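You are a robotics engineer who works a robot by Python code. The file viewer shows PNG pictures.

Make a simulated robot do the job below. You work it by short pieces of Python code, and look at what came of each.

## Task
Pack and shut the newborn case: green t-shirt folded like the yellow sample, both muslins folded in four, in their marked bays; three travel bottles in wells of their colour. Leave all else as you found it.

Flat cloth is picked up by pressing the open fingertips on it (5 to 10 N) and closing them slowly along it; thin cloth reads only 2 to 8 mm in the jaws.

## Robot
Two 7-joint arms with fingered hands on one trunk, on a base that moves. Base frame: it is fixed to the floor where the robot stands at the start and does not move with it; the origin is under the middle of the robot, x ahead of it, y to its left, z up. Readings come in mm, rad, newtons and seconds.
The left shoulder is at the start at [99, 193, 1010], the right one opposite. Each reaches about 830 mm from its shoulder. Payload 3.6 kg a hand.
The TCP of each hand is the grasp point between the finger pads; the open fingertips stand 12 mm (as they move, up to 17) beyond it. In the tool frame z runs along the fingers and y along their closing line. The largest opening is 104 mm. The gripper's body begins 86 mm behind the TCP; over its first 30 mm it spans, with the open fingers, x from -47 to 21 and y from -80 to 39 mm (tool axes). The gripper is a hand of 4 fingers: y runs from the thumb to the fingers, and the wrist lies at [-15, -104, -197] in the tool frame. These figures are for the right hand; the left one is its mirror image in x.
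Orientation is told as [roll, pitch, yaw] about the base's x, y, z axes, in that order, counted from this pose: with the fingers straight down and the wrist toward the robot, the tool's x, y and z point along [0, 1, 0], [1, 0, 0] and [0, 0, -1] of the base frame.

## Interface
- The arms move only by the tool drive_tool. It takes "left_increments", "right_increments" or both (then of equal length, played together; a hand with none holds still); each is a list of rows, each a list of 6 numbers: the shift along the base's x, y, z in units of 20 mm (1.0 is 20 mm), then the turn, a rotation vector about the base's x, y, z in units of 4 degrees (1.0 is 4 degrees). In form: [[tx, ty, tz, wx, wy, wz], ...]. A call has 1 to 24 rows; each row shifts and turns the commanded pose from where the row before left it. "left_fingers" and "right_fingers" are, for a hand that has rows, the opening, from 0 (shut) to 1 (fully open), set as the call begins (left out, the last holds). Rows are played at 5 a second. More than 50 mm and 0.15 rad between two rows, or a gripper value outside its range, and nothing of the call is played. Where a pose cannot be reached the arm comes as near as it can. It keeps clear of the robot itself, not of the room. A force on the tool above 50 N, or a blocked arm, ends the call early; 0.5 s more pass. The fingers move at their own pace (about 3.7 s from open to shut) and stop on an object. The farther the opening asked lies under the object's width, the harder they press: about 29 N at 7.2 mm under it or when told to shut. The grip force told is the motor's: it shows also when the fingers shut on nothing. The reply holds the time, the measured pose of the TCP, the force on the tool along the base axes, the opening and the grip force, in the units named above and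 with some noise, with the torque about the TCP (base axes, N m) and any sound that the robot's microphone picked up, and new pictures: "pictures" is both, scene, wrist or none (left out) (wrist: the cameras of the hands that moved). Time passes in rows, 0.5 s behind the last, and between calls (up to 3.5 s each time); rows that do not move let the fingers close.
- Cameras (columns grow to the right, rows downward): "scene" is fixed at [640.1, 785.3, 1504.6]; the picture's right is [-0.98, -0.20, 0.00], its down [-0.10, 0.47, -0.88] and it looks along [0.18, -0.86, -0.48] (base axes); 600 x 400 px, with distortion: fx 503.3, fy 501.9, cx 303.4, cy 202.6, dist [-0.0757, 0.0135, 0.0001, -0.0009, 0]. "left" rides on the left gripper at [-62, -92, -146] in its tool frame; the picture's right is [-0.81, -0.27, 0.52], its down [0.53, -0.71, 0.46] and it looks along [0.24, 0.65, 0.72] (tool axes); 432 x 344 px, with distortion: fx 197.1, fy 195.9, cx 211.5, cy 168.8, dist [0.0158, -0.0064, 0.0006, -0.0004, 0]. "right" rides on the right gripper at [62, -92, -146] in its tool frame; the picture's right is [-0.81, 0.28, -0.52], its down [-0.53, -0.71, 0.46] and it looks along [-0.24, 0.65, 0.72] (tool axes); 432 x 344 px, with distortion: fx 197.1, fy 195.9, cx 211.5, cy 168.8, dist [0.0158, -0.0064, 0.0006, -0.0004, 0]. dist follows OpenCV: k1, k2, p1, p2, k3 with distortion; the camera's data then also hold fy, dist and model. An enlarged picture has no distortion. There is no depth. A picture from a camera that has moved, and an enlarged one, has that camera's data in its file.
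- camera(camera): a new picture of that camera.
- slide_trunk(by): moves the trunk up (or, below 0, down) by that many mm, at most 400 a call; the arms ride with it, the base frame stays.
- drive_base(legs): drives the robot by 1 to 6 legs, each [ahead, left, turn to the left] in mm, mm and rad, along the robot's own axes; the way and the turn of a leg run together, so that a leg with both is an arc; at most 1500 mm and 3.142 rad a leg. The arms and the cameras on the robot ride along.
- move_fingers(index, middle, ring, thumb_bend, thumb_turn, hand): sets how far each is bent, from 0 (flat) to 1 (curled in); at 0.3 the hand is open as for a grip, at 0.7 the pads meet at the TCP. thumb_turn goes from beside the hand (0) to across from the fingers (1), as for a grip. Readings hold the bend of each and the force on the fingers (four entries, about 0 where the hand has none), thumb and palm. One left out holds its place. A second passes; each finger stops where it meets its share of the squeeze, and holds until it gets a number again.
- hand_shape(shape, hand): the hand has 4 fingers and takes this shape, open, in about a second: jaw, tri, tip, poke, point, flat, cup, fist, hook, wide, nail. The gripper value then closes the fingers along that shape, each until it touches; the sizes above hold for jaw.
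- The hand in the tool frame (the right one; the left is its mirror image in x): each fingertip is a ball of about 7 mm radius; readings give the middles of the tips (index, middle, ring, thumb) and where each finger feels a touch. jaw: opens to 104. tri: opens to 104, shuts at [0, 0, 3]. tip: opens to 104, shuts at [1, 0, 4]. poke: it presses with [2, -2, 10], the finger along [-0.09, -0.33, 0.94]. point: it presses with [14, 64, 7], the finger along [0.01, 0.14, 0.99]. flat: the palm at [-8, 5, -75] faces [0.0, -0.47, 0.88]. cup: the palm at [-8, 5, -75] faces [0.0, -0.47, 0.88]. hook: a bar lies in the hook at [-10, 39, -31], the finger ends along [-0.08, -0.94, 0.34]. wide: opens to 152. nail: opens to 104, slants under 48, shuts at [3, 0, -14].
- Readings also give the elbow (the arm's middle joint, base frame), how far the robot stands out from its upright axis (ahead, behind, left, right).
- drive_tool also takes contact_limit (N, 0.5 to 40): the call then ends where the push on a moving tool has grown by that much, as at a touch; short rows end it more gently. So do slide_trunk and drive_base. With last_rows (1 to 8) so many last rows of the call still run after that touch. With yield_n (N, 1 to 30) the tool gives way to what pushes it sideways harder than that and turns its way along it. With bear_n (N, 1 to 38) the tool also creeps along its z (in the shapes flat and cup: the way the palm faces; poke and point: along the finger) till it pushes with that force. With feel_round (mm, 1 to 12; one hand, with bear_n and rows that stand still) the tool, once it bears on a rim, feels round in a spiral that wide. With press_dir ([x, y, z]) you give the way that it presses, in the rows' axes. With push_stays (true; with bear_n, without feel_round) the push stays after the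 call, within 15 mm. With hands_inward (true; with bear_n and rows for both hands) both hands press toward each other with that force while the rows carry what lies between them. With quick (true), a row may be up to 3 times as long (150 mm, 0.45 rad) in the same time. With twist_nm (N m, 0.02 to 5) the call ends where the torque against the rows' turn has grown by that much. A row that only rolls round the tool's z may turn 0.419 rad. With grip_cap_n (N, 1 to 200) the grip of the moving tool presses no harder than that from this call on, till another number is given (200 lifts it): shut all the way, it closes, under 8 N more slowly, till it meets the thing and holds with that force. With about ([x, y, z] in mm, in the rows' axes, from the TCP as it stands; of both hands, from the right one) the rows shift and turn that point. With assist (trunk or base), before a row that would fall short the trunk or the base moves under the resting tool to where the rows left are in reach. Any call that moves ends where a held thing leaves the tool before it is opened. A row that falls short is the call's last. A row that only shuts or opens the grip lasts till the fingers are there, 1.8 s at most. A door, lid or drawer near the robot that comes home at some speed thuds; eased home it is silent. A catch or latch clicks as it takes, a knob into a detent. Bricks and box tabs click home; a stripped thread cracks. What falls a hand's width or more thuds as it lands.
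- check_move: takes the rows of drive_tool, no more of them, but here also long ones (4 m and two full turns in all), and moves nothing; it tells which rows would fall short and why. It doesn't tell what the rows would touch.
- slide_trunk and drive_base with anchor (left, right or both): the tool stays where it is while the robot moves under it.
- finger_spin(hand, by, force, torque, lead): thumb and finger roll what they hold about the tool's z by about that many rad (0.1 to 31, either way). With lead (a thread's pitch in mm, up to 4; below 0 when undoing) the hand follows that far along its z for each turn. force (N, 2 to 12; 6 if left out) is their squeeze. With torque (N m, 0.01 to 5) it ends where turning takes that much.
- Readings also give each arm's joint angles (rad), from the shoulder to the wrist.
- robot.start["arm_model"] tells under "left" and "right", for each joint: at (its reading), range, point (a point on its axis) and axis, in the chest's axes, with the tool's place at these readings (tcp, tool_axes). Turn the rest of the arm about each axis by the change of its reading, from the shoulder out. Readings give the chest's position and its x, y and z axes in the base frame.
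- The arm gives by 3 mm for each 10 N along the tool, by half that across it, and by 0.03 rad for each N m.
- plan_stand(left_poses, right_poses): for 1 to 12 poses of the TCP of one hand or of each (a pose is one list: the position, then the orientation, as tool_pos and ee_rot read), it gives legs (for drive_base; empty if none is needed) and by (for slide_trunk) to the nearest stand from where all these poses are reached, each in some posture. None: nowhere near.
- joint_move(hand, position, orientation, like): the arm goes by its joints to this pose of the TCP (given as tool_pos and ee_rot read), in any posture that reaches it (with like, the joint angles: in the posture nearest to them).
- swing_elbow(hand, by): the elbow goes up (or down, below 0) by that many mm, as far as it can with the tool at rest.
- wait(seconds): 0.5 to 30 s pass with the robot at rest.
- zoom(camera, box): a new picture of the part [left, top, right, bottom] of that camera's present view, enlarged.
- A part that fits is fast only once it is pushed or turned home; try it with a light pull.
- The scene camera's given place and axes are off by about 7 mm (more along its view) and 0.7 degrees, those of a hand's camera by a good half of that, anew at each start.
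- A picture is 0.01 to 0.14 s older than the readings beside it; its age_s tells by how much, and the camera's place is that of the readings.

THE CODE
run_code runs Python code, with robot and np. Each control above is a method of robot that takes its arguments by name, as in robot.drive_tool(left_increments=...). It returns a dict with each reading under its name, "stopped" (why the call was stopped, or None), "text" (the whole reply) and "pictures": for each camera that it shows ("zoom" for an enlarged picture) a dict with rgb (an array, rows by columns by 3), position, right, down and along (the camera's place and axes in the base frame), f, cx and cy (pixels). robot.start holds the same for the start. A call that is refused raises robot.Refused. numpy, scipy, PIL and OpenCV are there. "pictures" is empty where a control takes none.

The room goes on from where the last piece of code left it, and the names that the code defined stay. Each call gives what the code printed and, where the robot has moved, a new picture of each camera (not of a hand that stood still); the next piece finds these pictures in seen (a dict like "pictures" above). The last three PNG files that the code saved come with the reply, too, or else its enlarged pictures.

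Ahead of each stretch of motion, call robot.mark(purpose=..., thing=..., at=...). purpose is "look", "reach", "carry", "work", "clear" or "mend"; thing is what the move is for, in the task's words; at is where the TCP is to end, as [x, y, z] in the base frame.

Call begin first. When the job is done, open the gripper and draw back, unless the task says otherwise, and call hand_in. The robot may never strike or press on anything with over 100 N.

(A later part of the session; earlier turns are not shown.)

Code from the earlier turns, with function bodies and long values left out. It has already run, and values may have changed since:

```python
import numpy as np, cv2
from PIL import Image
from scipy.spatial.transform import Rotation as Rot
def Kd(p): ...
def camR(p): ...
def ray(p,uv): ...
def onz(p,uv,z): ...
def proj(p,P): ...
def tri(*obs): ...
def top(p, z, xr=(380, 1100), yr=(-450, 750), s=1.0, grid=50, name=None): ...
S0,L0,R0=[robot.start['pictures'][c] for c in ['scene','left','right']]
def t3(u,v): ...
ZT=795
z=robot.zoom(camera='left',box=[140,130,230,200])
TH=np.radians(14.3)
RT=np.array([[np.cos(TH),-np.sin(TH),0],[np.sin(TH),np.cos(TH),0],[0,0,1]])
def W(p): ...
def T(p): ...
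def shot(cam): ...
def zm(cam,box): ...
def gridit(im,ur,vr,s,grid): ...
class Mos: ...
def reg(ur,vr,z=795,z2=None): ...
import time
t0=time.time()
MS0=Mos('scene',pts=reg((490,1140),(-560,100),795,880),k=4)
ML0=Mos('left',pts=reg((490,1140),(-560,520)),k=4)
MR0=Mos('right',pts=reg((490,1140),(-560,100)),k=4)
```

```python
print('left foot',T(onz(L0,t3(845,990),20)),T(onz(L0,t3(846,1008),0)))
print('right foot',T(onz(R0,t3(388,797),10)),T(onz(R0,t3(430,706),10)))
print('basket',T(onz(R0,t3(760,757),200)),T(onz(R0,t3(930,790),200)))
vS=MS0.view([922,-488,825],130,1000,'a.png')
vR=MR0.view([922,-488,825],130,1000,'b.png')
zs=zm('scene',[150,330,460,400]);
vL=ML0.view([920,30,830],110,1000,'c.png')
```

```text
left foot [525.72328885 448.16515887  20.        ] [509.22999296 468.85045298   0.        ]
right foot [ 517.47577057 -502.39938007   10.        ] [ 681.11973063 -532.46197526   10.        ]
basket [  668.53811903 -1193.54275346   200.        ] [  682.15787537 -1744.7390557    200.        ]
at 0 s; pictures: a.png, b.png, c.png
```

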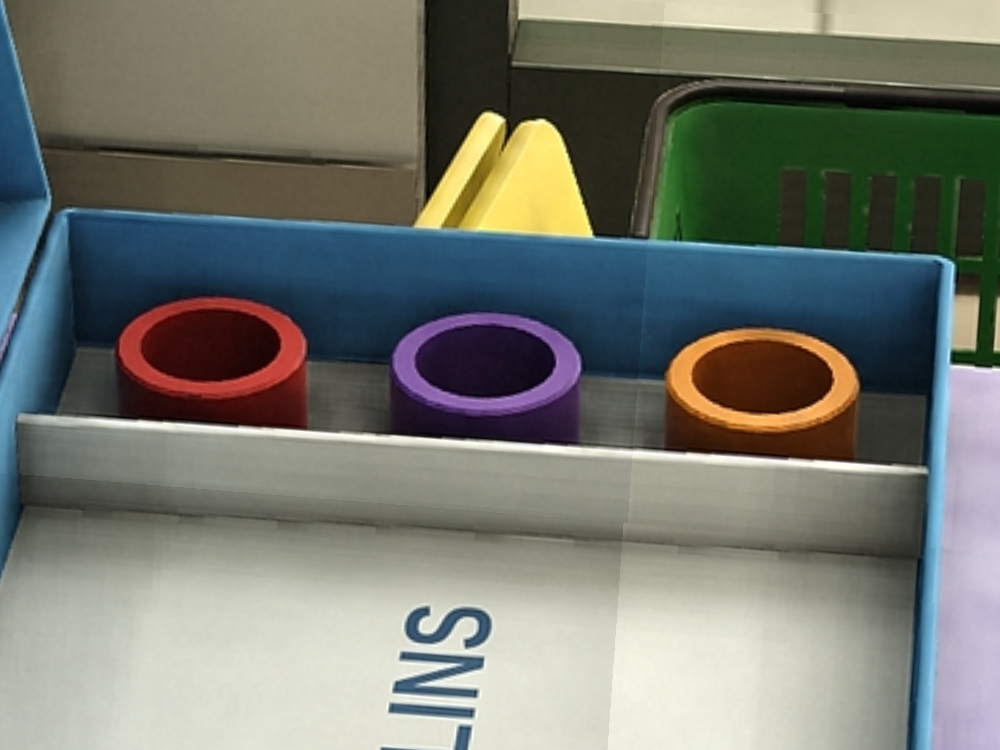

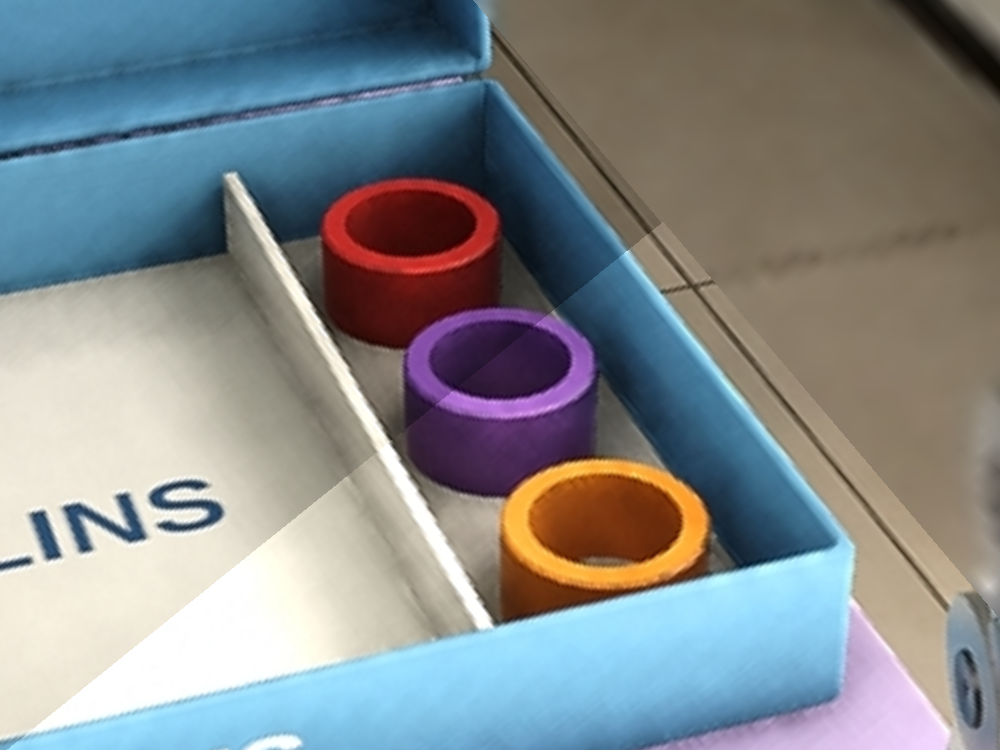

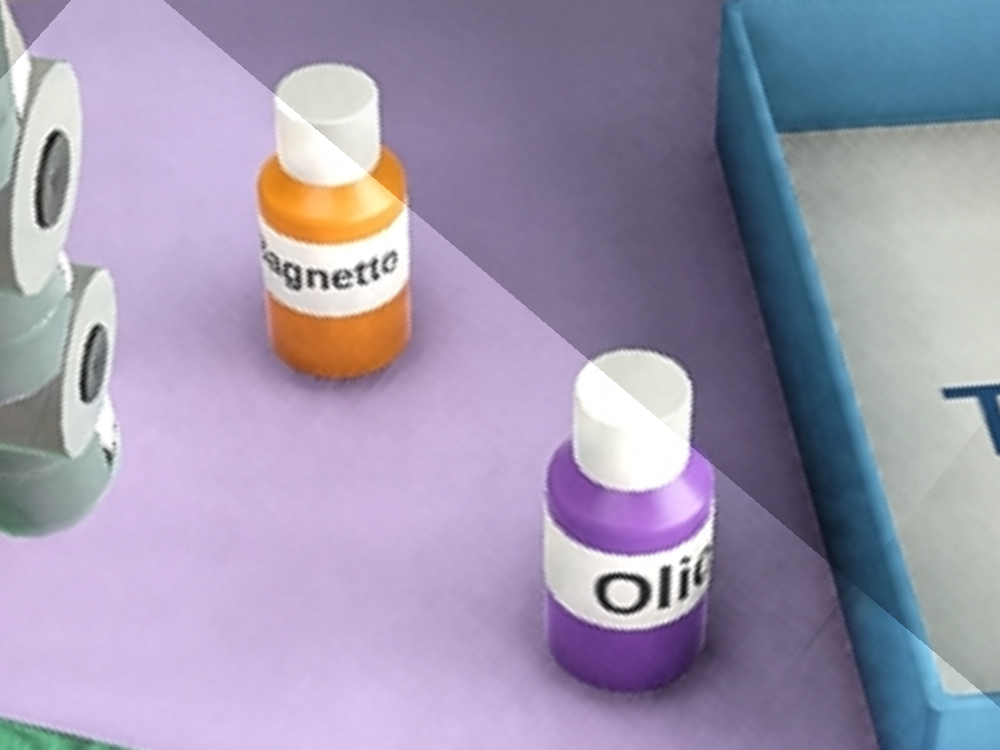

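```python
R00=np.array([[0,1,0],[1,0,0],[0,0,-1.]]).T
def rot_of(rpy): return Rot.from_euler('xyz',rpy).as_matrix()@R00
def rpy_of(R): return Rot.from_matrix(R@R00.T).as_euler('xyz')
def ori(yaw=0,pitch=0,roll=0):
    # degrees, table frame. pitch>0: fingers point forward (along the yawed heading); roll>0: fingers point to its left
    return RT@Rot.from_euler('z',yaw,degrees=True).as_matrix()@Rot.from_euler('y',-pitch,degrees=True).as_matrix()@Rot.from_euler('x',roll,degrees=True).as_matrix()@R00
def pose6(p,R): return [float(a) for a in list(W(p))+list(rpy_of(R))]
ST=dict(robot.start)
def upd(r):
    global ST
    for k,v in r.items():
        if k not in('pictures',): ST[k]=v
    return r
def cur(h): return T(ST[h+'_tool_pos']),rot_of(ST[h+'_ee_rot'])
def baseT():
    b=ST['robot x, y, heading']; return np.r_[T([b[0],b[1],0])[:2],np.degrees(b[2]-TH)]
def show(r=None,hs=('left','right')):
    if r is not None and r.get('stopped'): print('STOPPED:',r['stopped'])
    for h in hs:
        p,R=cur(h); e=Rot.from_matrix(RT.T@R@R00.T).as_euler('xyz',degrees=True)
        print(h,'p',p.round(1),'yaw/pitch/roll',np.round([e[2],-e[1],e[0]],1),'F',T(ST[h+'_ft_force']).round(1),'open',ST[h+'_opening'],'grip',ST[h+'_grasp_force'],'ff',ST[h+'_finger forces'],'elb',T(ST[h+'_elbow']).round(0))
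    print('t',ST['t'],'base',baseT().round(1))
    if r is not None:
        for l in r['text'].split('\n'):
            if not any(l.startswith(k) for k in ['left_','right_','t:','trunk tr','robot x','stands','chest']): print('  >',l)
def stand(legs):
    b=ST['robot x, y, heading']; x,y,a=b
    for l in legs:
        x+=np.cos(a)*l[0]-np.sin(a)*l[1]; y+=np.sin(a)*l[0]+np.cos(a)*l[1]; a+=l[2]
    return np.r_[T([x,y,0])[:2],np.degrees(a-TH)].round(0)
r=robot.plan_stand(right_poses=[pose6([977,60,860],ori(24)),pose6([578,-8,860],ori(24)),pose6([995,-488,860],ori(-20)),pose6([995,-488,930],ori(-20)),pose6([977,60,950],ori(24))])
print(r)
for u in [1000,1100,1150,1200,1300]:
    r=robot.plan_stand(right_poses=[pose6([u,-200,900],ori(0))],left_poses=[pose6([u,200,900],ori(0))]); print(u,r['text'] if r else None)
```

```text
{'stopped': None, 'text': 'legs: [[375.0, -75.0, 0.0], [0.0, 0.0, 1.047]]\nby: 200.0', 'legs': [[375.0, -75.0, 0.0], [0.0, 0.0, 1.047]], 'by': 200.0, 'pictures': {}}
1000 legs: [[375.0, 75.0, 0.0]]
by: 0.0
1100 legs: [[450.0, 75.0, 0.0], [0.0, 0.0, 0.262]]
by: 100.0
1150 legs: [[450.0, 225.0, 0.0], [0.0, 0.0, 0.262]]
by: 100.0
1200 legs: [[450.0, 225.0, 0.0], [0.0, 0.0, 0.262]]
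by: 100.0
1300 legs: None
by: None
at 0 s; pictures: scene
```

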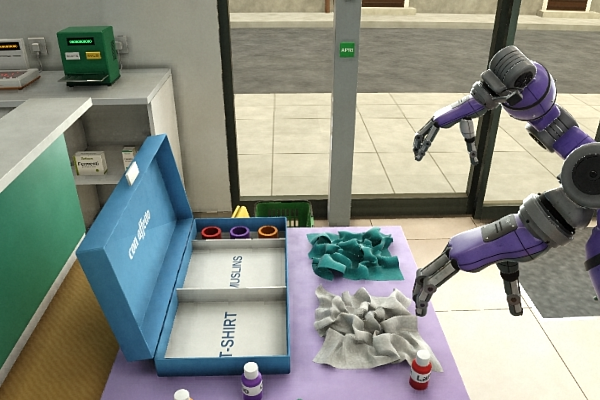

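```python
from scipy.optimize import least_squares
AM=robot.start['arm_model']
def fk(h,q):
    m=AM[h]; R=np.eye(3); t=np.zeros(3); pts=[]
    for i in range(7):
        a=np.array(m['axis'][i]); a=a/np.linalg.norm(a); p=np.array(m['point'][i])
        pts.append(R@p+t)
        Ri=Rot.from_rotvec(a*(q[i]-m['at'][i])).as_matrix()
        t=t+R@(p-Ri@p); R=R@Ri
    return R@np.array(m['tcp'])+t, R@np.array(m['tool_axes']).T, np.array(pts)
def chest(b=None,dz=0):
    C=np.array(ST['chest axes']).T; c=np.array(ST['chest position'],float)
    if b is not None:
        x,y,a=ST['robot x, y, heading']; Rz=Rot.from_euler('z',np.radians(b[2])+TH-a).as_matrix()
        c=Rz@(c-[x,y,0])+W([b[0],b[1],0]); C=Rz@C
    return c+[0,0,dz],C
def ik(h,p,R,b=None,q0=None,dz=0):
    c,C=chest(b,dz); pc=C.T@(W(p)-c); Rc=C.T@R
    rg=np.array(AM[h]['range']); q0=np.array(ST[h+'_joint angles'] if q0 is None else q0); q0=np.clip(q0,rg[:,0]+.03,rg[:,1]-.03)
    def f(q):
        a,Ra,_=fk(h,q); return np.r_[a-pc,300*Rot.from_matrix(Ra@Rc.T).as_rotvec(),1.0*(q-q0)]
    s=least_squares(f,q0,bounds=(rg[:,0]+.02,rg[:,1]-.02),max_nfev=60)
    pts=fk(h,s.x)[2]; marg=np.minimum(s.x-rg[:,0],rg[:,1]-s.x)
    return s.x,round(float(np.linalg.norm(s.fun[:6])),1),T(C@pts[3]+c).round(0),marg
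def tst(h,L,b,dz=0):
    q=None
    for p,o in L:
        q,e,el,m=ik(h,p,ori(*o),b,q,dz); print(p,o,'err',e,'q',q.round(2),'elb',el,'minmarg',m.min().round(2),m.argmin())
print(fk('left',ST['left_joint angles'])[0])
for b in [(260,-40,0),(290,-40,0)]:
    print(b)
    tst('right',[([578,-8,860],(24,)),([995,-488,940],(-15,)),([995,-488,865],(-15,)),([872,6,860],(20,)),([922,-488,865],(-15,)),([977,60,860],(24,)),([977,60,950],(24,)),([850,-488,865],(-15,))],b)
```

```text
[311.02774461 253.6062382  318.63158993]
(260, -40, 0)
[578, -8, 860] (24,) err 24.6 q [ 2.54  0.27 -1.54  2.49 -1.87  1.57 -1.31] elb [ 652. -287. 1107.] minmarg 0.02 3
[995, -488, 940] (-15,) err 5.2 q [ 2.5   0.69 -1.73  0.58 -1.58  1.12 -2.98] elb [ 609. -409. 1077.] minmarg 0.02 6
[995, -488, 865] (-15,) err 0.0 q [ 2.38  0.74 -1.74  0.66 -1.58  0.99 -2.93] elb [ 606. -421. 1044.] minmarg 0.07 6
[872, 6, 860] (20,) err 0.0 q [ 2.44  0.33 -1.71  1.59 -1.91  1.12 -2.11] elb [ 657. -306. 1071.] minmarg 0.53 0
[922, -488, 865] (-15,) err 0.0 q [ 2.43  1.08 -1.71  1.25 -1.78  1.05 -2.65] elb [ 529. -493. 1041.] minmarg 0.35 6
[977, 60, 860] (24,) err 0.0 q [ 2.34 -0.06 -1.64  0.74 -1.71  1.01 -2.68] elb [ 667. -183. 1043.] minmarg 0.32 6
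[977, 60, 950] (24,) err 0.0 q [ 2.47 -0.15 -1.55  0.53 -1.62  1.15 -2.84] elb [ 654. -155. 1085.] minmarg 0.16 6
[850, -488, 865] (-15,) err 0.0 q [ 2.41  1.32 -1.63  1.6  -1.87  1.14 -2.54] elb [ 463. -527. 1028.] minmarg 0.46 6
(290, -40, 0)
[578, -8, 860] (24,) err 37.7 q [ 2.64  0.17 -1.54  2.49 -1.78  1.55 -1.19] elb [ 675. -255. 1136.] minmarg 0.02 3
[995, -488, 940] (-15,) err 0.0 q [ 2.47  0.85 -1.57  0.84 -1.74  1.19 -2.87] elb [ 611. -446. 1066.] minmarg 0.13 6
[995, -488, 865] (-15,) err 0.0 q [ 2.34  0.91 -1.6   0.96 -1.76  1.05 -2.78] elb [ 602. -460. 1034.] minmarg 0.22 6
[872, 6, 860] (20,) err 0.0 q [ 2.36  0.37 -1.59  1.72 -2.01  1.25 -2.05] elb [ 688. -318. 1050.] minmarg 0.61 0
[922, -488, 865] (-15,) err 0.0 q [ 2.34  1.19 -1.57  1.41 -1.86  1.12 -2.6 ] elb [ 532. -510. 1028.] minmarg 0.4 6
[977, 60, 860] (24,) err 0.0 q [ 2.31  0.05 -1.56  1.01 -1.87  1.09 -2.51] elb [ 701. -217. 1038.] minmarg 0.45 1
[977, 60, 950] (24,) err 0.0 q [ 2.45 -0.01 -1.48  0.88 -1.76  1.21 -2.63] elb [ 692. -200. 1083.] minmarg 0.37 6
[850, -488, 865] (-15,) err 0.0 q [ 2.36  1.42 -1.56  1.73 -1.89  1.17 -2.52] elb [ 465. -536. 1021.] minmarg 0.48 6
at 0 s; pictures: none, as the robot has not moved
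```

```python
from scipy.spatial.transform import Slerp
def path(h,wps,rnd=25):
    # wps: list of (p_table, R or None). returns dense positions, rotations and a cost along it
    p0,R0_=cur(h); P=[p0]; Rs=[R0_]
    for p,R in wps:
        P.append(np.array(p,float) if p is not None else P[-1]); Rs.append(R)
    P=np.array(P); seg=np.linalg.norm(np.diff(P,axis=0),axis=1)+1e-3; s=np.r_[0,np.cumsum(seg)]
    if Rs[-1] is None: Rs[-1]=[R for R in Rs if R is not None][-1]
    ks=[i for i,R in enumerate(Rs) if R is not None]
    sl=Slerp(s[ks],Rot.from_matrix(np.array([Rs[i] for i in ks])))
    ss=np.linspace(0,s[-1],401); D=np.stack([np.interp(ss,s,P[:,i]) for i in range(3)],1)
    for k in range(1,len(P)-1):
        r=min(rnd,seg[k-1]*.5,seg[k]*.5); m=np.abs(ss-s[k])<r
        if m.any():
            a=P[k]+(P[k-1]-P[k])*r/seg[k-1]; b=P[k]+(P[k+1]-P[k])*r/seg[k]; t=((ss[m]-s[k]+r)/(2*r))[:,None]
            D[m]=(1-t)**2*a+2*t*(1-t)*P[k]+t*t*b
    return D,sl(np.clip(ss,0,s[-1]))
def prof(n,ease=True):
    w=np.ones(n)
    if ease and n>=4:
        w[0]=.5; w[-1]=.35; w[-2]=.7
        if n>=8: w[0]=.35; w[1]=.75
    return np.r_[0,np.cumsum(w)/w.sum()]
def rows_from(D,Rr):
    out=[]
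    for i in range(1,len(D)):
        dp=W(D[i]-D[i-1])/20; dr=(Rr[i]*Rr[i-1].inv()).as_rotvec()/np.radians(4)
        out.append([float(a) for a in np.r_[dp,dr]])
    return out
def mkrows(paths,step=40,rstep=.11,n=None,ease=True):
    c={h:np.r_[0,np.cumsum(np.maximum(np.linalg.norm(np.diff(D,axis=0),axis=1)/step,(Rr[1:]*Rr[:-1].inv()).magnitude()/rstep)+1e-9)] for h,(D,Rr) in paths.items()}
    tot=max(v[-1] for v in c.values())
    if n is None:
        n=1
        while np.diff(prof(n,ease)).max()*tot>1.0: n+=1
    f=prof(n,ease); out={}
    for h,(D,Rr) in paths.items():
        x=np.interp(f*c[h][-1],c[h],np.arange(len(D)))
        Di=np.stack([np.interp(x,np.arange(len(D)),D[:,i]) for i in range(3)],1)
        out[h]=rows_from(Di,Slerp(np.arange(len(D)),Rr)(np.clip(x,0,len(D)-1)))
    return out
def play(rows,lf=None,rf=None,**kw):
    n=len(next(iter(rows.values()))); k=int(np.ceil(n/24)); cuts=np.linspace(0,n,k+1).round().astype(int)
    for a,b in zip(cuts[:-1],cuts[1:]):
        args={h+'_increments':v[a:b] for h,v in rows.items()}
        if lf is not None: args['left_fingers']=float(np.clip(lf/104,0,1))
        if rf is not None: args['right_fingers']=float(np.clip(rf/104,0,1))
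        r=upd(robot.drive_tool(**args,**kw))
        if r['stopped']: break
    return r
def go(L=None,R=None,lf=None,rf=None,step=40,rstep=.11,n=None,rnd=25,ease=True,hold=0,check=False,**kw):
    ps={}
    if L is not None: ps['left']=path('left',L,rnd)
    if R is not None: ps['right']=path('right',R,rnd)
    rows=mkrows(ps,step,rstep,n,ease)
    for h in rows: rows[h]+= [[0.]*6]*hold
    if check:
        print(len(next(iter(rows.values()))),'rows:',robot.check_move(**{h+'_increments':v[:24] for h,v in rows.items()})['text']); return
    r=play(rows,lf,rf,**kw); show(r,tuple(ps)); return r
def still(hs,n,lf=None,rf=None,**kw):
    r=play({h:[[0.]*6]*n for h in hs},lf,rf,**kw); show(r,tuple(hs)); return r
def mark(purpose,thing,at): robot.mark(purpose=purpose,thing=thing,at=[float(a) for a in W(at)])
def drive_to(u,v,hd=0,**kw):
    b=baseT(); d=np.array([u-b[0],v-b[1]]); a=np.radians(b[2]); da=np.radians(hd)-a
    c,s=np.cos(a),np.sin(a); dl=np.array([c*d[0]+s*d[1],-s*d[0]+c*d[1]])
    if abs(da)>1e-4:   # arc: body-frame twist
        A=np.array([[np.sin(da),-(1-np.cos(da))],[1-np.cos(da),np.sin(da)]])/da; dl=np.linalg.solve(A,dl)
    r=upd(robot.drive_base(legs=[[float(dl[0]),float(dl[1]),float(da)]],**kw)); show(r); return r
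RED=np.array([578,-8,861.])
go(R=[(RED+[0,-40,80],None),(RED+[0,0,50],ori(15))],check=True)
mark('reach','red travel bottle',RED)
r=go(R=[(RED+[0,-40,80],None),(RED+[0,0,50],ori(15))],rf=56)
```

```text
13 rows: every row is in reach
right fingertips at the last pose, as now bent (base frame): [[610.0, 169.0, 908.0], [619.0, 154.0, 907.0], [627.0, 139.0, 911.0], [511.0, 106.0, 909.0]]
right p [578.5  -7.6 911. ] yaw/pitch/roll [15.1 -0.1 -0.1] F [-0.2  0.1  0.2] open 55.5 grip 0.0 ff [0.1, 0.0, 0.1, 0.1, 0.1, 0.0] elb [ 345. -298. 1058.]
t 3.1 base [ -0.4  -0.6 -14.4]
  > right joints allow a turn about the tool's z of: [1.222, -0.524]
at 3 s; pictures: scene, right
```

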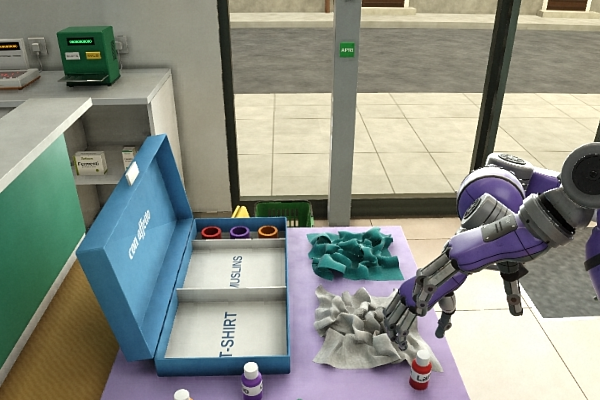

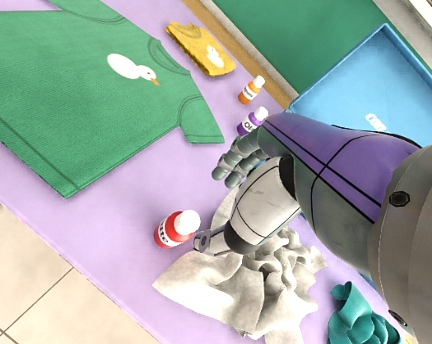

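```python
R1=seen['right']
z1=zm('right',[160,15,240,79]); Image.fromarray(z1['rgb']).resize((1296,1032),Image.LANCZOS).save('a.png')
MR1=Mos('right',box=[0,0,300,340],k=4)
MR1.top(ZT+2,(490,1150),(-100,520),1.8,name='b.png')
vR1=MR1.view([578,-8,840],70,1000,'c.png')
```

```text
at 3 s; pictures: a.png, b.png, c.png
```

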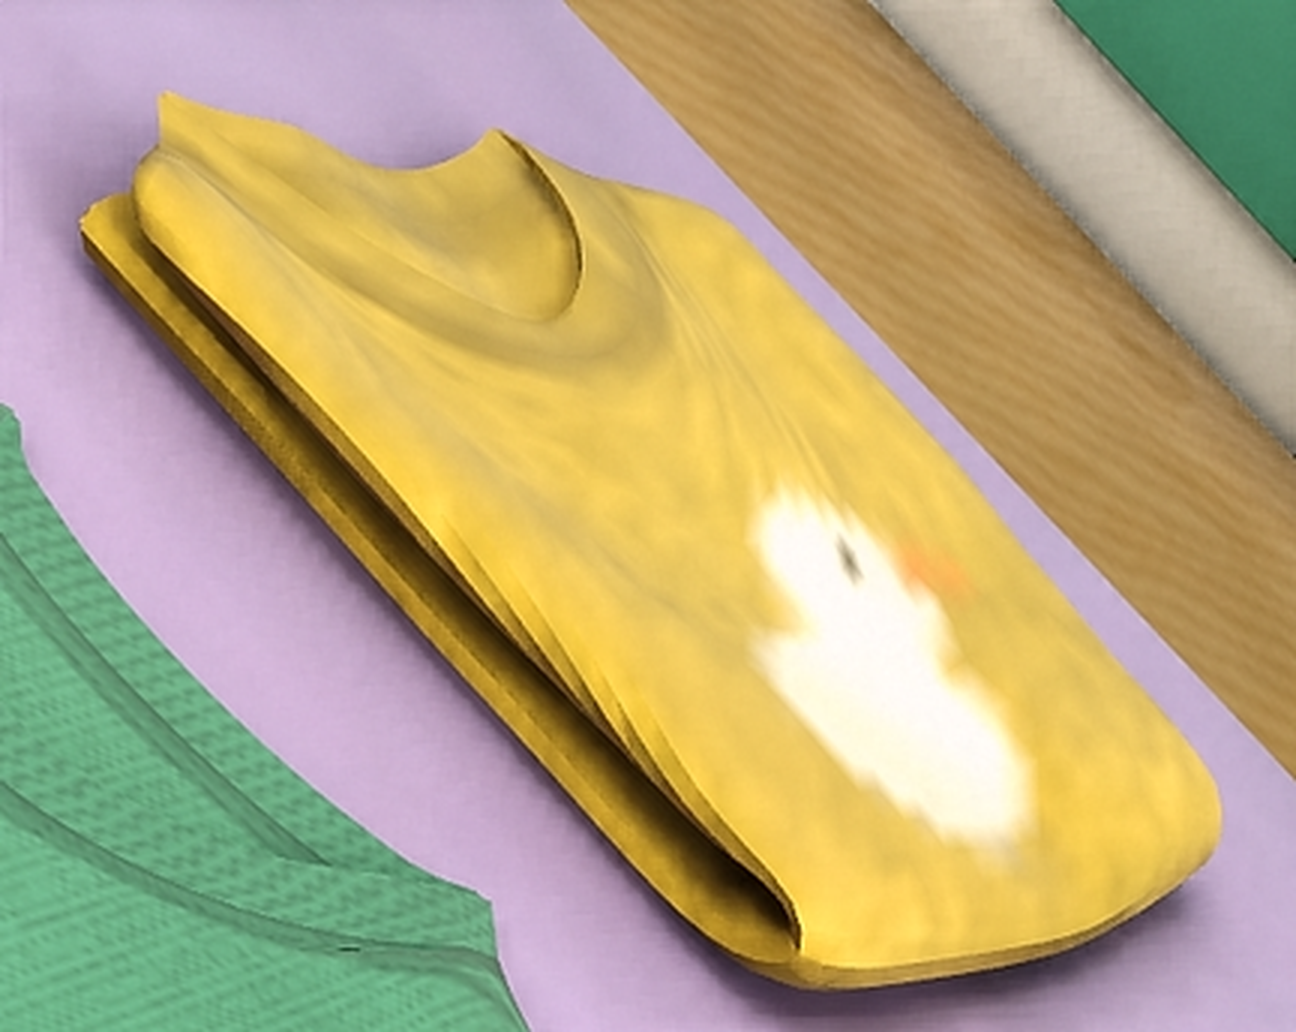

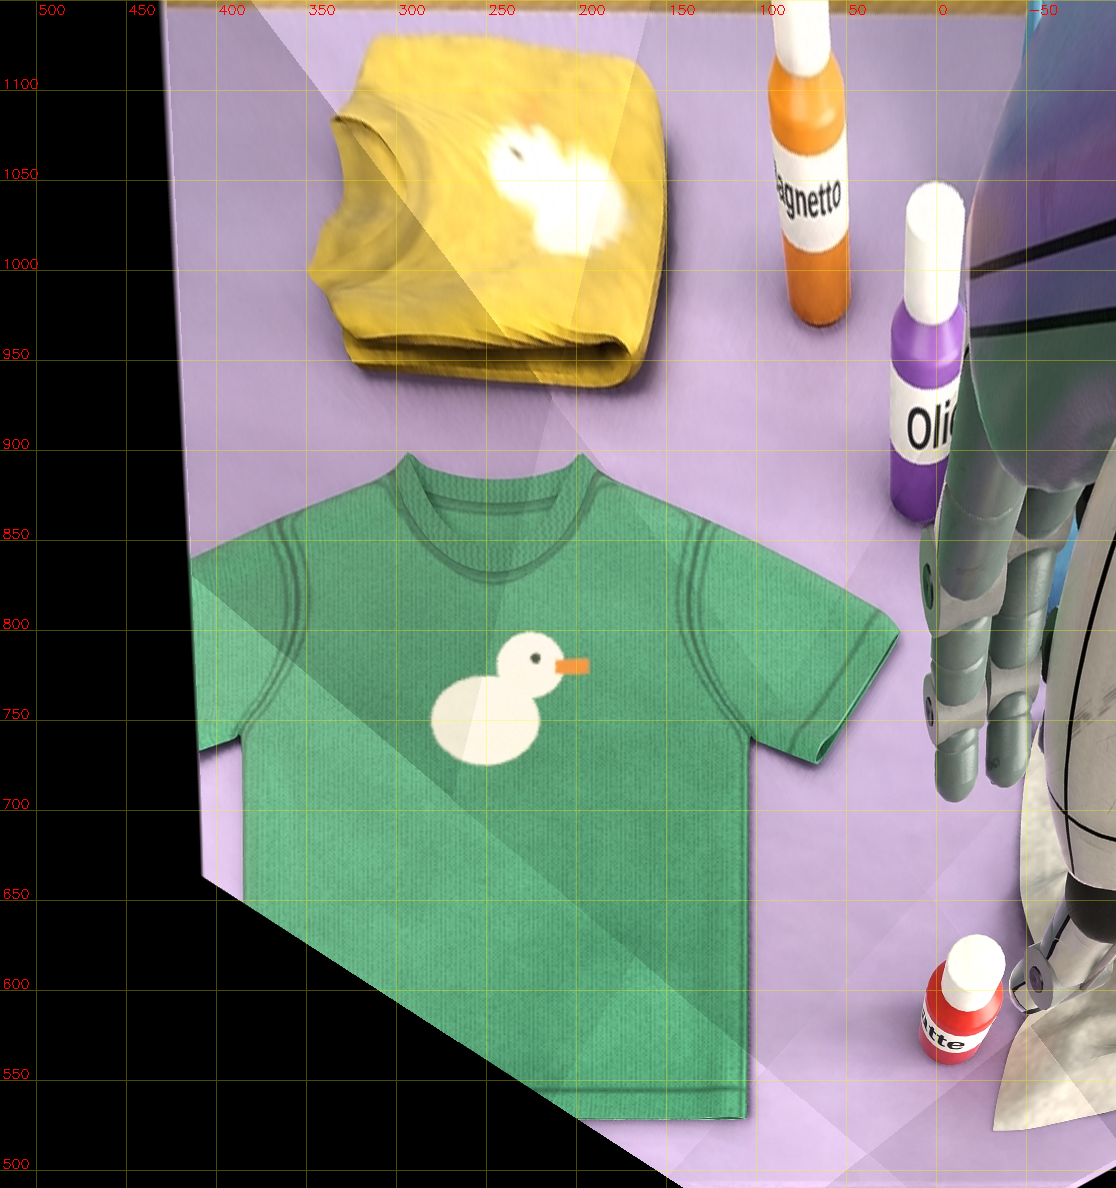

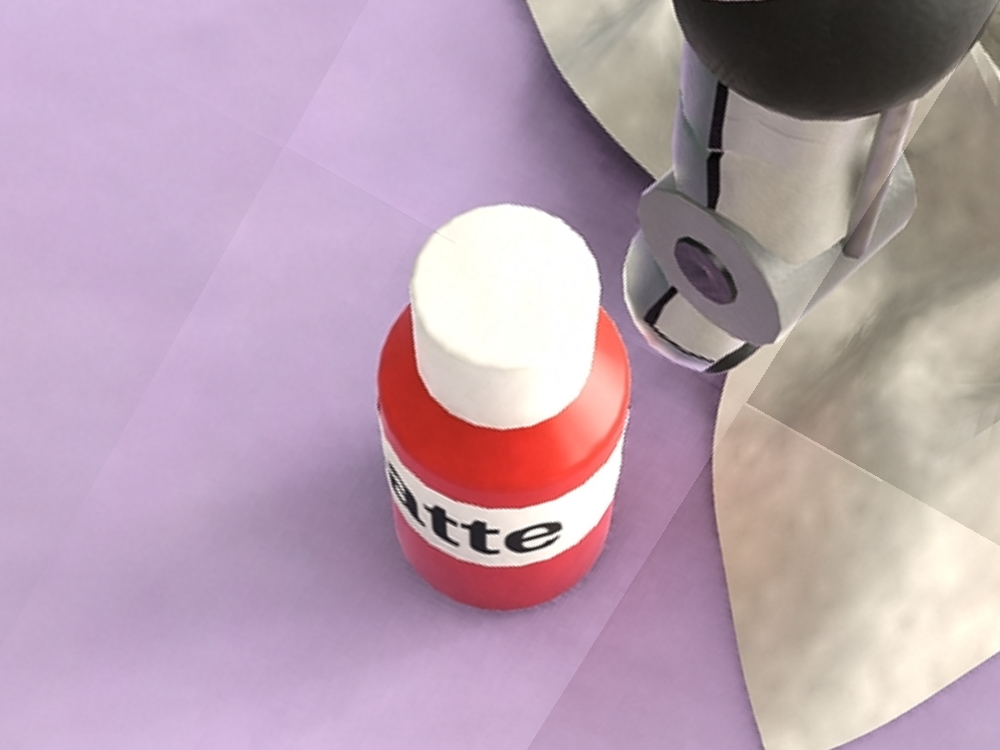

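```python
def triT(*obs):
    X,e=tri(*obs); return T(X).round(1),e
def topT(M,z,ur,vr,sc,px):   # pixel in an earlier top view -> observation
    P=W([ur[1]-px[1]/sc,vr[1]-px[0]/sc,z]); return (M.base,tuple(proj(M.base,P)[0]))
oL=topT(ML0,795,(470,1150),(-320,540),1.8,(1011,996))
oS=topT(MS0,795,(470,850),(-580,60),2.5,(345,742))
oR=(vR1,(506,286))
print(triT(oL,oS,oR),triT(oS,oR),triT(oL,oR))
for z in (866,868,870,872): print(z,T(onz(*oR,z)).round(1),T(onz(*oL,z)).round(1))
print('bottom near edge',T(onz(vR1,(503,609),796)).round(1),'cam',T(vR1['position']).round(1))
# where the fingertips should show
def tips(h):
    p,R=cur(h); return np.array([p+T(R@np.array(t)) for t in ST[h+'_fingertips']])
print(tips('right').round(1))
v=MR1.view([578,-8,900],70,1000); im=v['rgb'].copy()
for t in tips('right'):
    uv=proj(v,W(t))[0]; d=np.linalg.norm(W(t)-v['position']); cv2.circle(im,tuple(uv.astype(int)),int(7*v['f']/d),(255,0,0),1)
Image.fromarray(im).save('a.png')
```

```text
(array([577.6,  -8. , 865.2]), [3.0, 2.6, 0.6]) (array([578.6,  -9.5, 865.1]), [1.1, 1.1]) (array([574.7,  -6.1, 869.8]), [1.6, 1.6])
866 [577.2  -8.5 866. ] [575.5  -5.3 866. ]
868 [576.1  -8.1 868. ] [574.9  -4.9 868. ]
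870 [575.   -7.7 870. ] [574.3  -4.4 870. ]
872 [573.9  -7.3 872. ] [573.7  -4.  872. ]
bottom near edge [560.   -2.1 796. ] cam [ 473.3   29.2 1057.7]
[[610.6   7.6 907.1]
 [615.1  -9.5 907.1]
 [620.9 -23.3 911. ]
 [543.3 -16.4 908.4]]
at 3 s; pictures: a.png
```

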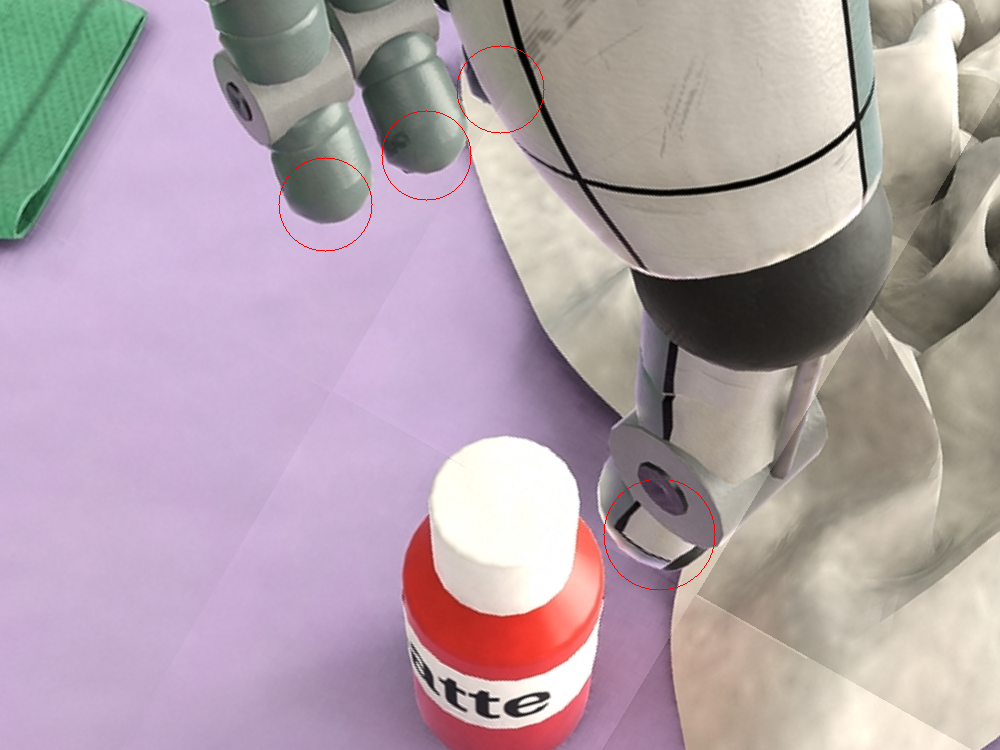

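```python
CAL={c:np.zeros(6) for c in ('scene','left','right')}
OBS=[]; FIX={}
def addobs(name,cam,nomP,ob,sig=1.0):
    # nomP: nominal picture of the camera; ob=(picture,uv) ray as currently reckoned
    o,v=ray(*ob); Rn=camR(nomP)
    Rc=camR(ob[0]) if False else None
    c=nomP.get('cal',np.zeros(6)); raw=nomP.get('raw',nomP)
    d=Rn@v     # direction in the camera's own axes
    OBS.append((name,cam,np.array(raw['position'],float),camR(raw),d,sig))
def corr(cam,o,Rn,c=None):
    c=CAL[cam] if c is None else c
    return o+Rn.T@c[:3], Rot.from_rotvec(np.radians(c[3:])).as_matrix()@Rn
def ba(verbose=True):
    names=sorted({o[0] for o in OBS if o[0] not in FIX}); cams=list(CAL)
    X0=[]
    for n in names:
        A=np.eye(3)*1e-6;b=A@W([700,0,795])
        for nm,cam,o,Rn,d,s in OBS:
            if nm==n:
                v=Rn.T@d; M=np.eye(3)-np.outer(v,v); A=A+M; b=b+M@o
        X0.append(np.linalg.solve(A,b))
    def res(x,det=False):
        cs={c:x[6*i:6*i+6] for i,c in enumerate(cams)}; X=dict(zip(names,x[18:].reshape(-1,3))); X.update(FIX); r=[];D=[]
        for nm,cam,o,Rn,d,s in OBS:
            o2,R2=corr(cam,o,Rn,cs[cam]); v=R2.T@d; e=X[nm]-o2; e=e-v*(e@v); r+=list(e/s); D.append((nm,cam,round(float(np.linalg.norm(e)),1)))
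        for c in cams:
            k=(7,.7) if c=='scene' else (4,.4); r+=list(cs[c][:3]/k[0]*1.3)+list(cs[c][3:]/k[1]*1.3)
        return (cs,X,D) if det else np.array(r)
    s=least_squares(res,np.r_[np.zeros(18),np.ravel(X0)],loss='soft_l1',f_scale=2)
    cs,X,D=res(s.x,True); CAL.update(cs)
    if verbose:
        for c in cams: print(c,cs[c].round(2))
        for n in names: print(n,T(X[n]).round(1),[(d[1][0],d[2]) for d in D if d[0]==n])
        print([(d[0],d[2]) for d in D if d[0] in FIX])
    return {n:T(X[n]) for n in X}
aL=lambda n,px: addobs(n,'left',ML0.base,topT(ML0,795,(470,1150),(-320,540),1.8,px))
aS=lambda n,px: addobs(n,'scene',MS0.base,topT(MS0,795,(470,850),(-580,60),2.5,px))
aR=lambda n,px: addobs(n,'right',MR0.base,topT(MR0,795,(470,850),(-580,60),2.5,px))
aR1=lambda n,px: addobs(n,'right',MR1.base,topT(MR1,797,(490,1150),(-100,520),1.8,px))
for n,a,b in [('hemR',(784,1117),(746,1117)),('slvR',(937,639),(900,632)),('slvR2',(853,770),(818,763)),('pitR',(790,743),(751,738)),('colR',(626,467),(583,454)),('eye',(581,667),(535,658)),('w_nl',(1026,1131),(994,1130))]:
    aL(n,a); aR1(n,b)
aS('w_nl',(233,806)); aL('w_fl',(1097,696)); aS('w_fl',(332,209)); aR('w_fl',(308,212))
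aS('t_nl',(926,776)); aR('t_nl',(919,789)); aS('t_fr',(1447,239)); aR('t_fr',(1440,240)); aS('w_nr',(753,778)); aR('w_nr',(742,792))
aL('w_fr',(1505,730)); aS('w_fr',(914,295))
aL('redcap',(1011,996)); aS('redcap',(345,742)); addobs('redcap','right',MR1.base,oR)
for n,a,b in [('wred',(211,346),(411,223)),('wpur',(486,368),(500,362)),('wora',(762,377),(605,521))]:
    addobs(n,'scene',MS0.base,(vS,a)); addobs(n,'right',MR0.base,(vR,b))
addobs('case_fr','scene',MS0.base,(vS,(66,209))); addobs('case_fr','right',MR0.base,(vR,(490,80)))
addobs('case_nr','scene',MS0.base,(vS,(947,258))); addobs('case_nr','right',MR0.base,(vR,(846,543)))
addobs('div_f','scene',MS0.base,(vS,(20,415))); addobs('div_f','right',MR0.base,(vR,(230,173)))
addobs('purcap','left',ML0.base,(vL,(633,392))); aR1('purcap',(935,213))
addobs('oracap','left',ML0.base,(vL,(328,94)))
addobs('purcap','scene',MS0.base,(S0,t3(753,1098)),1.5); addobs('oracap','scene',MS0.base,(S0,t3(546,1180)),1.5)
tp=tips('right')
for n,t,px in [('ti',tp[0],(323,177)),('tm',tp[1],(420,129)),('tt',tp[3],(654,515))]:
    FIX[n]=W(t); addobs(n,'right',MR1.base,(v,px),1.5)
XX=ba()
```

```text
scene [ 3.35  2.61 -0.54 -0.19 -0.31  0.32]
left [ 2.33 -0.34 -1.46  0.04  0.02 -0.09]
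right [-2.72  1.54  1.4   0.17 -0.11 -0.16]
case_fr [1031.5 -527.5  845.3] [('s', 0.1), ('r', 0.1)]
case_nr [ 797.3 -526.3  845.9] [('s', 0.1), ('r', 0.1)]
colR [879.8 188.2 804.1] [('l', 0.1), ('r', 0.1)]
div_f [1030.2 -448.   830.5] [('s', 0.1), ('r', 0.1)]
eye [769.2 212.4 806.2] [('l', 0.4), ('r', 0.4)]
hemR [525.9 102.5 805.6] [('l', 0.0), ('r', 0.0)]
oracap [968.7  61.1 872.2] [('l', 0.3), ('s', 0.8)]
pitR [730.4  99.5 802.3] [('l', 0.3), ('r', 0.3)]
purcap [863.5   7.8 871.6] [('l', 0.4), ('r', 0.2), ('s', 1.3)]
redcap [571.4  -6.1 871.1] [('l', 0.6), ('s', 0.2), ('r', 0.6)]
slvR [787.5  19.2 801.9] [('l', 0.3), ('r', 0.3)]
slvR2 [715.9  64.3 802.6] [('l', 0.6), ('r', 0.6)]
t_fr [ 743.8 -511.6  801.2] [('s', 0.3), ('r', 0.3)]
t_nl [ 530.1 -306.8  800.4] [('s', 0.0), ('r', 0.0)]
w_fl [756.9 -68.6 800.5] [('l', 0.4), ('s', 0.4), ('r', 0.1)]
w_fr [ 724.8 -274.2  821.3] [('l', 0.4), ('s', 0.4)]
w_nl [519.1 -30.1 800.4] [('l', 0.3), ('r', 0.4), ('s', 0.1)]
w_nr [ 529.4 -237.5  800.4] [('s', 0.2), ('r', 0.2)]
wora [ 843.2 -487.3  829.8] [('s', 0.3), ('r', 0.3)]
wpur [ 915.1 -487.3  828.6] [('s', 0.5), ('r', 0.5)]
wred [ 987.1 -487.7  829.9] [('s', 0.2), ('r', 0.2)]
[('ti', 1.0), ('tm', 0.9), ('tt', 0.8)]
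at 3 s; pictures: none, as the robot has not moved
```

```python
ZT=799.
def cal(p,cam):
    raw=p.get('raw',p); q=dict(raw); o,R=corr(cam,np.array(raw['position'],float),camR(raw))
    q.update(position=o,right=R[0],down=R[1],along=R[2],raw=raw); return q
def shot(cam): return cal(robot.camera(camera=cam)['pictures'][cam],cam)
def zm(cam,box): return cal(robot.zoom(camera=cam,box=[int(b) for b in box])['pictures']['zoom'],cam)
def recal(M):
    M.base=cal(M.base,M.cam); M.tiles=[cal(t,M.cam) for t in M.tiles]
for M in (MS0,ML0,MR0,MR1): recal(M)
def capgrip(c,R): return np.array([c[0],c[1],864.5])+T(R@np.array([2.,0,0]))
g=capgrip(XX['redcap'],ori(15)); print(g)
mark('reach','red travel bottle',g)
r=go(R=[(g+[0,0,22],None),(g,ori(15))],step=18)
r=still(['right'],5,rf=0,grip_cap_n=14)
print(ST['right_fingertips'])
```

```text
[570.91266081  -4.19947007 864.5       ]
right p [570.5  -5.1 864.7] yaw/pitch/roll [15.  -0.1 -0. ] F [0.  0.1 0.2] open 55.5 grip 0.0 ff [0.0, 0.0, 0.0, 0.1, 0.1, 0.1] elb [ 346. -305. 1034.]
t 4.1 base [ -0.3  -0.7 -14.4]
  > right joints allow a turn about the tool's z of: [1.396, -0.524]
right p [570.1  -4.6 864.8] yaw/pitch/roll [15.  -0.1 -0. ] F [-0.1  0.2  1.8] open 13.7 grip 10.0 ff [6.3, 2.3, 0.0, 0.0, 9.0, 0.0] elb [ 346. -305. 1034.]
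t 6.9 base [ -0.4  -0.6 -14.4]
  > right joints allow a turn about the tool's z of: [1.396, -0.524]
[[5.2, 11.7, 4.2], [-10.4, 11.7, 4.5], [-26.9, 5.4, 1.2], [-0.2, -19.1, 3.5]]
at 7 s; pictures: scene, right
```

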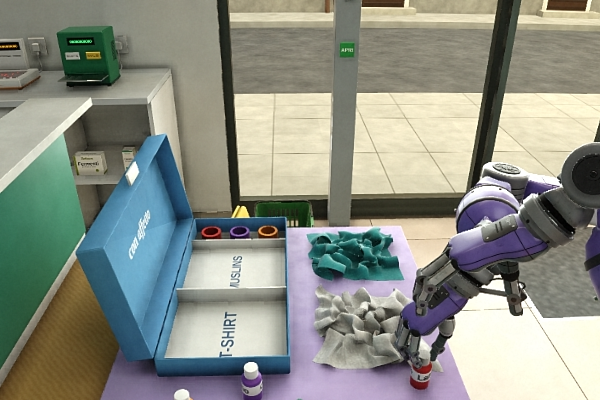

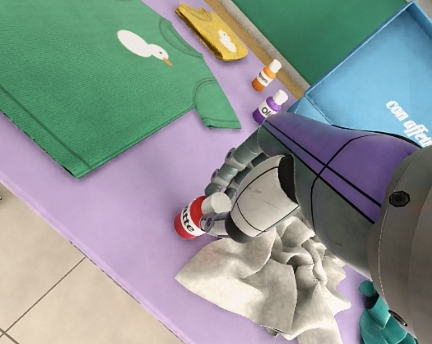

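```python
WELL={'red':XX['wred'],'purple':XX['wpur'],'orange':XX['wora']}
mark('carry','red travel bottle',[WELL['red'][0],WELL['red'][1],866])
p,_=cur('right')
r=go(R=[(p+[0,0,70],ori(12)),([490,-330,965],ori(-20))],rnd=50)
r=drive_to(290,-40,0)
print(ST['stands out'],ST['chest position'])
```

```text
right p [ 490.2 -330.4  964.3] yaw/pitch/roll [-20.    0.2   0.4] F [-0.  -0.2 -0.4] open 13.3 grip 13.1 ff [6.5, 7.0, 0.0, 0.0, 10.8, 0.0] elb [ 182. -490. 1062.]
t 9.7 base [ -0.4  -0.6 -14.4]
  > right joints allow a turn about the tool's z of: [2.269, -0.698]
left p [ 809.9  218.3 1086.8] yaw/pitch/roll [ 0.2 -0.1 -0. ] F [-0.1 -0.3  0.1] open 103.7 grip 0.0 ff [0.0, 0.0, 0.1, 0.0, 0.1, 0.0] elb [ 556.  401. 1101.]
right p [ 845.5 -233.8  964.3] yaw/pitch/roll [-5.4  0.2  0.3] F [ 0.1  0.5 -0.5] open 12.5 grip 9.9 ff [4.6, 5.3, 0.0, 0.0, 8.2, 0.0] elb [ 587. -465. 1062.]
t 12.1 base [287.3 -36.5   0.4]
[610.0, 290.0, 510.0, 500.0] [368.6, 55.2, 1021.8]
at 12 s; pictures: scene, right, left
```

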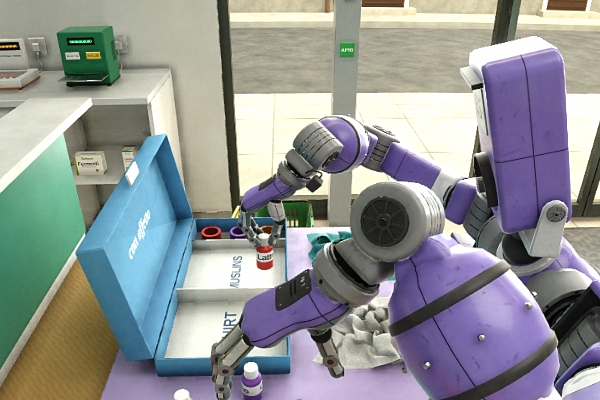

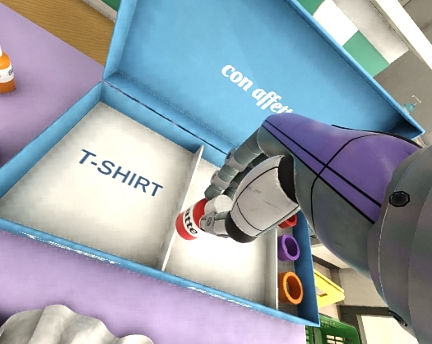

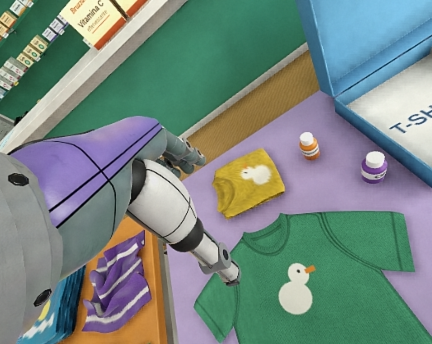

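```python
ML2=Mos('left',pts=reg((600,1140),(-120,480)),k=4)
ML2.top(ZT+5,(600,1150),(-120,500),2.0,name='a.png')
pb,Rb=cur('right')
MR2=Mos('right',k=3); MS2=Mos('scene',box=[170,200,300,290],k=6)
vb=MR2.view(pb+[0,0,-28],60,900); vs=MS2.view(pb+[0,0,-28],60,900)
Image.fromarray(np.hstack([vb['rgb'],vs['rgb']])).save('b.png')
MR2.top(829.5,(780,1060),(-560,-20),2.5,name='c.png')
```

```text
at 12 s; pictures: a.png, b.png, c.png
```

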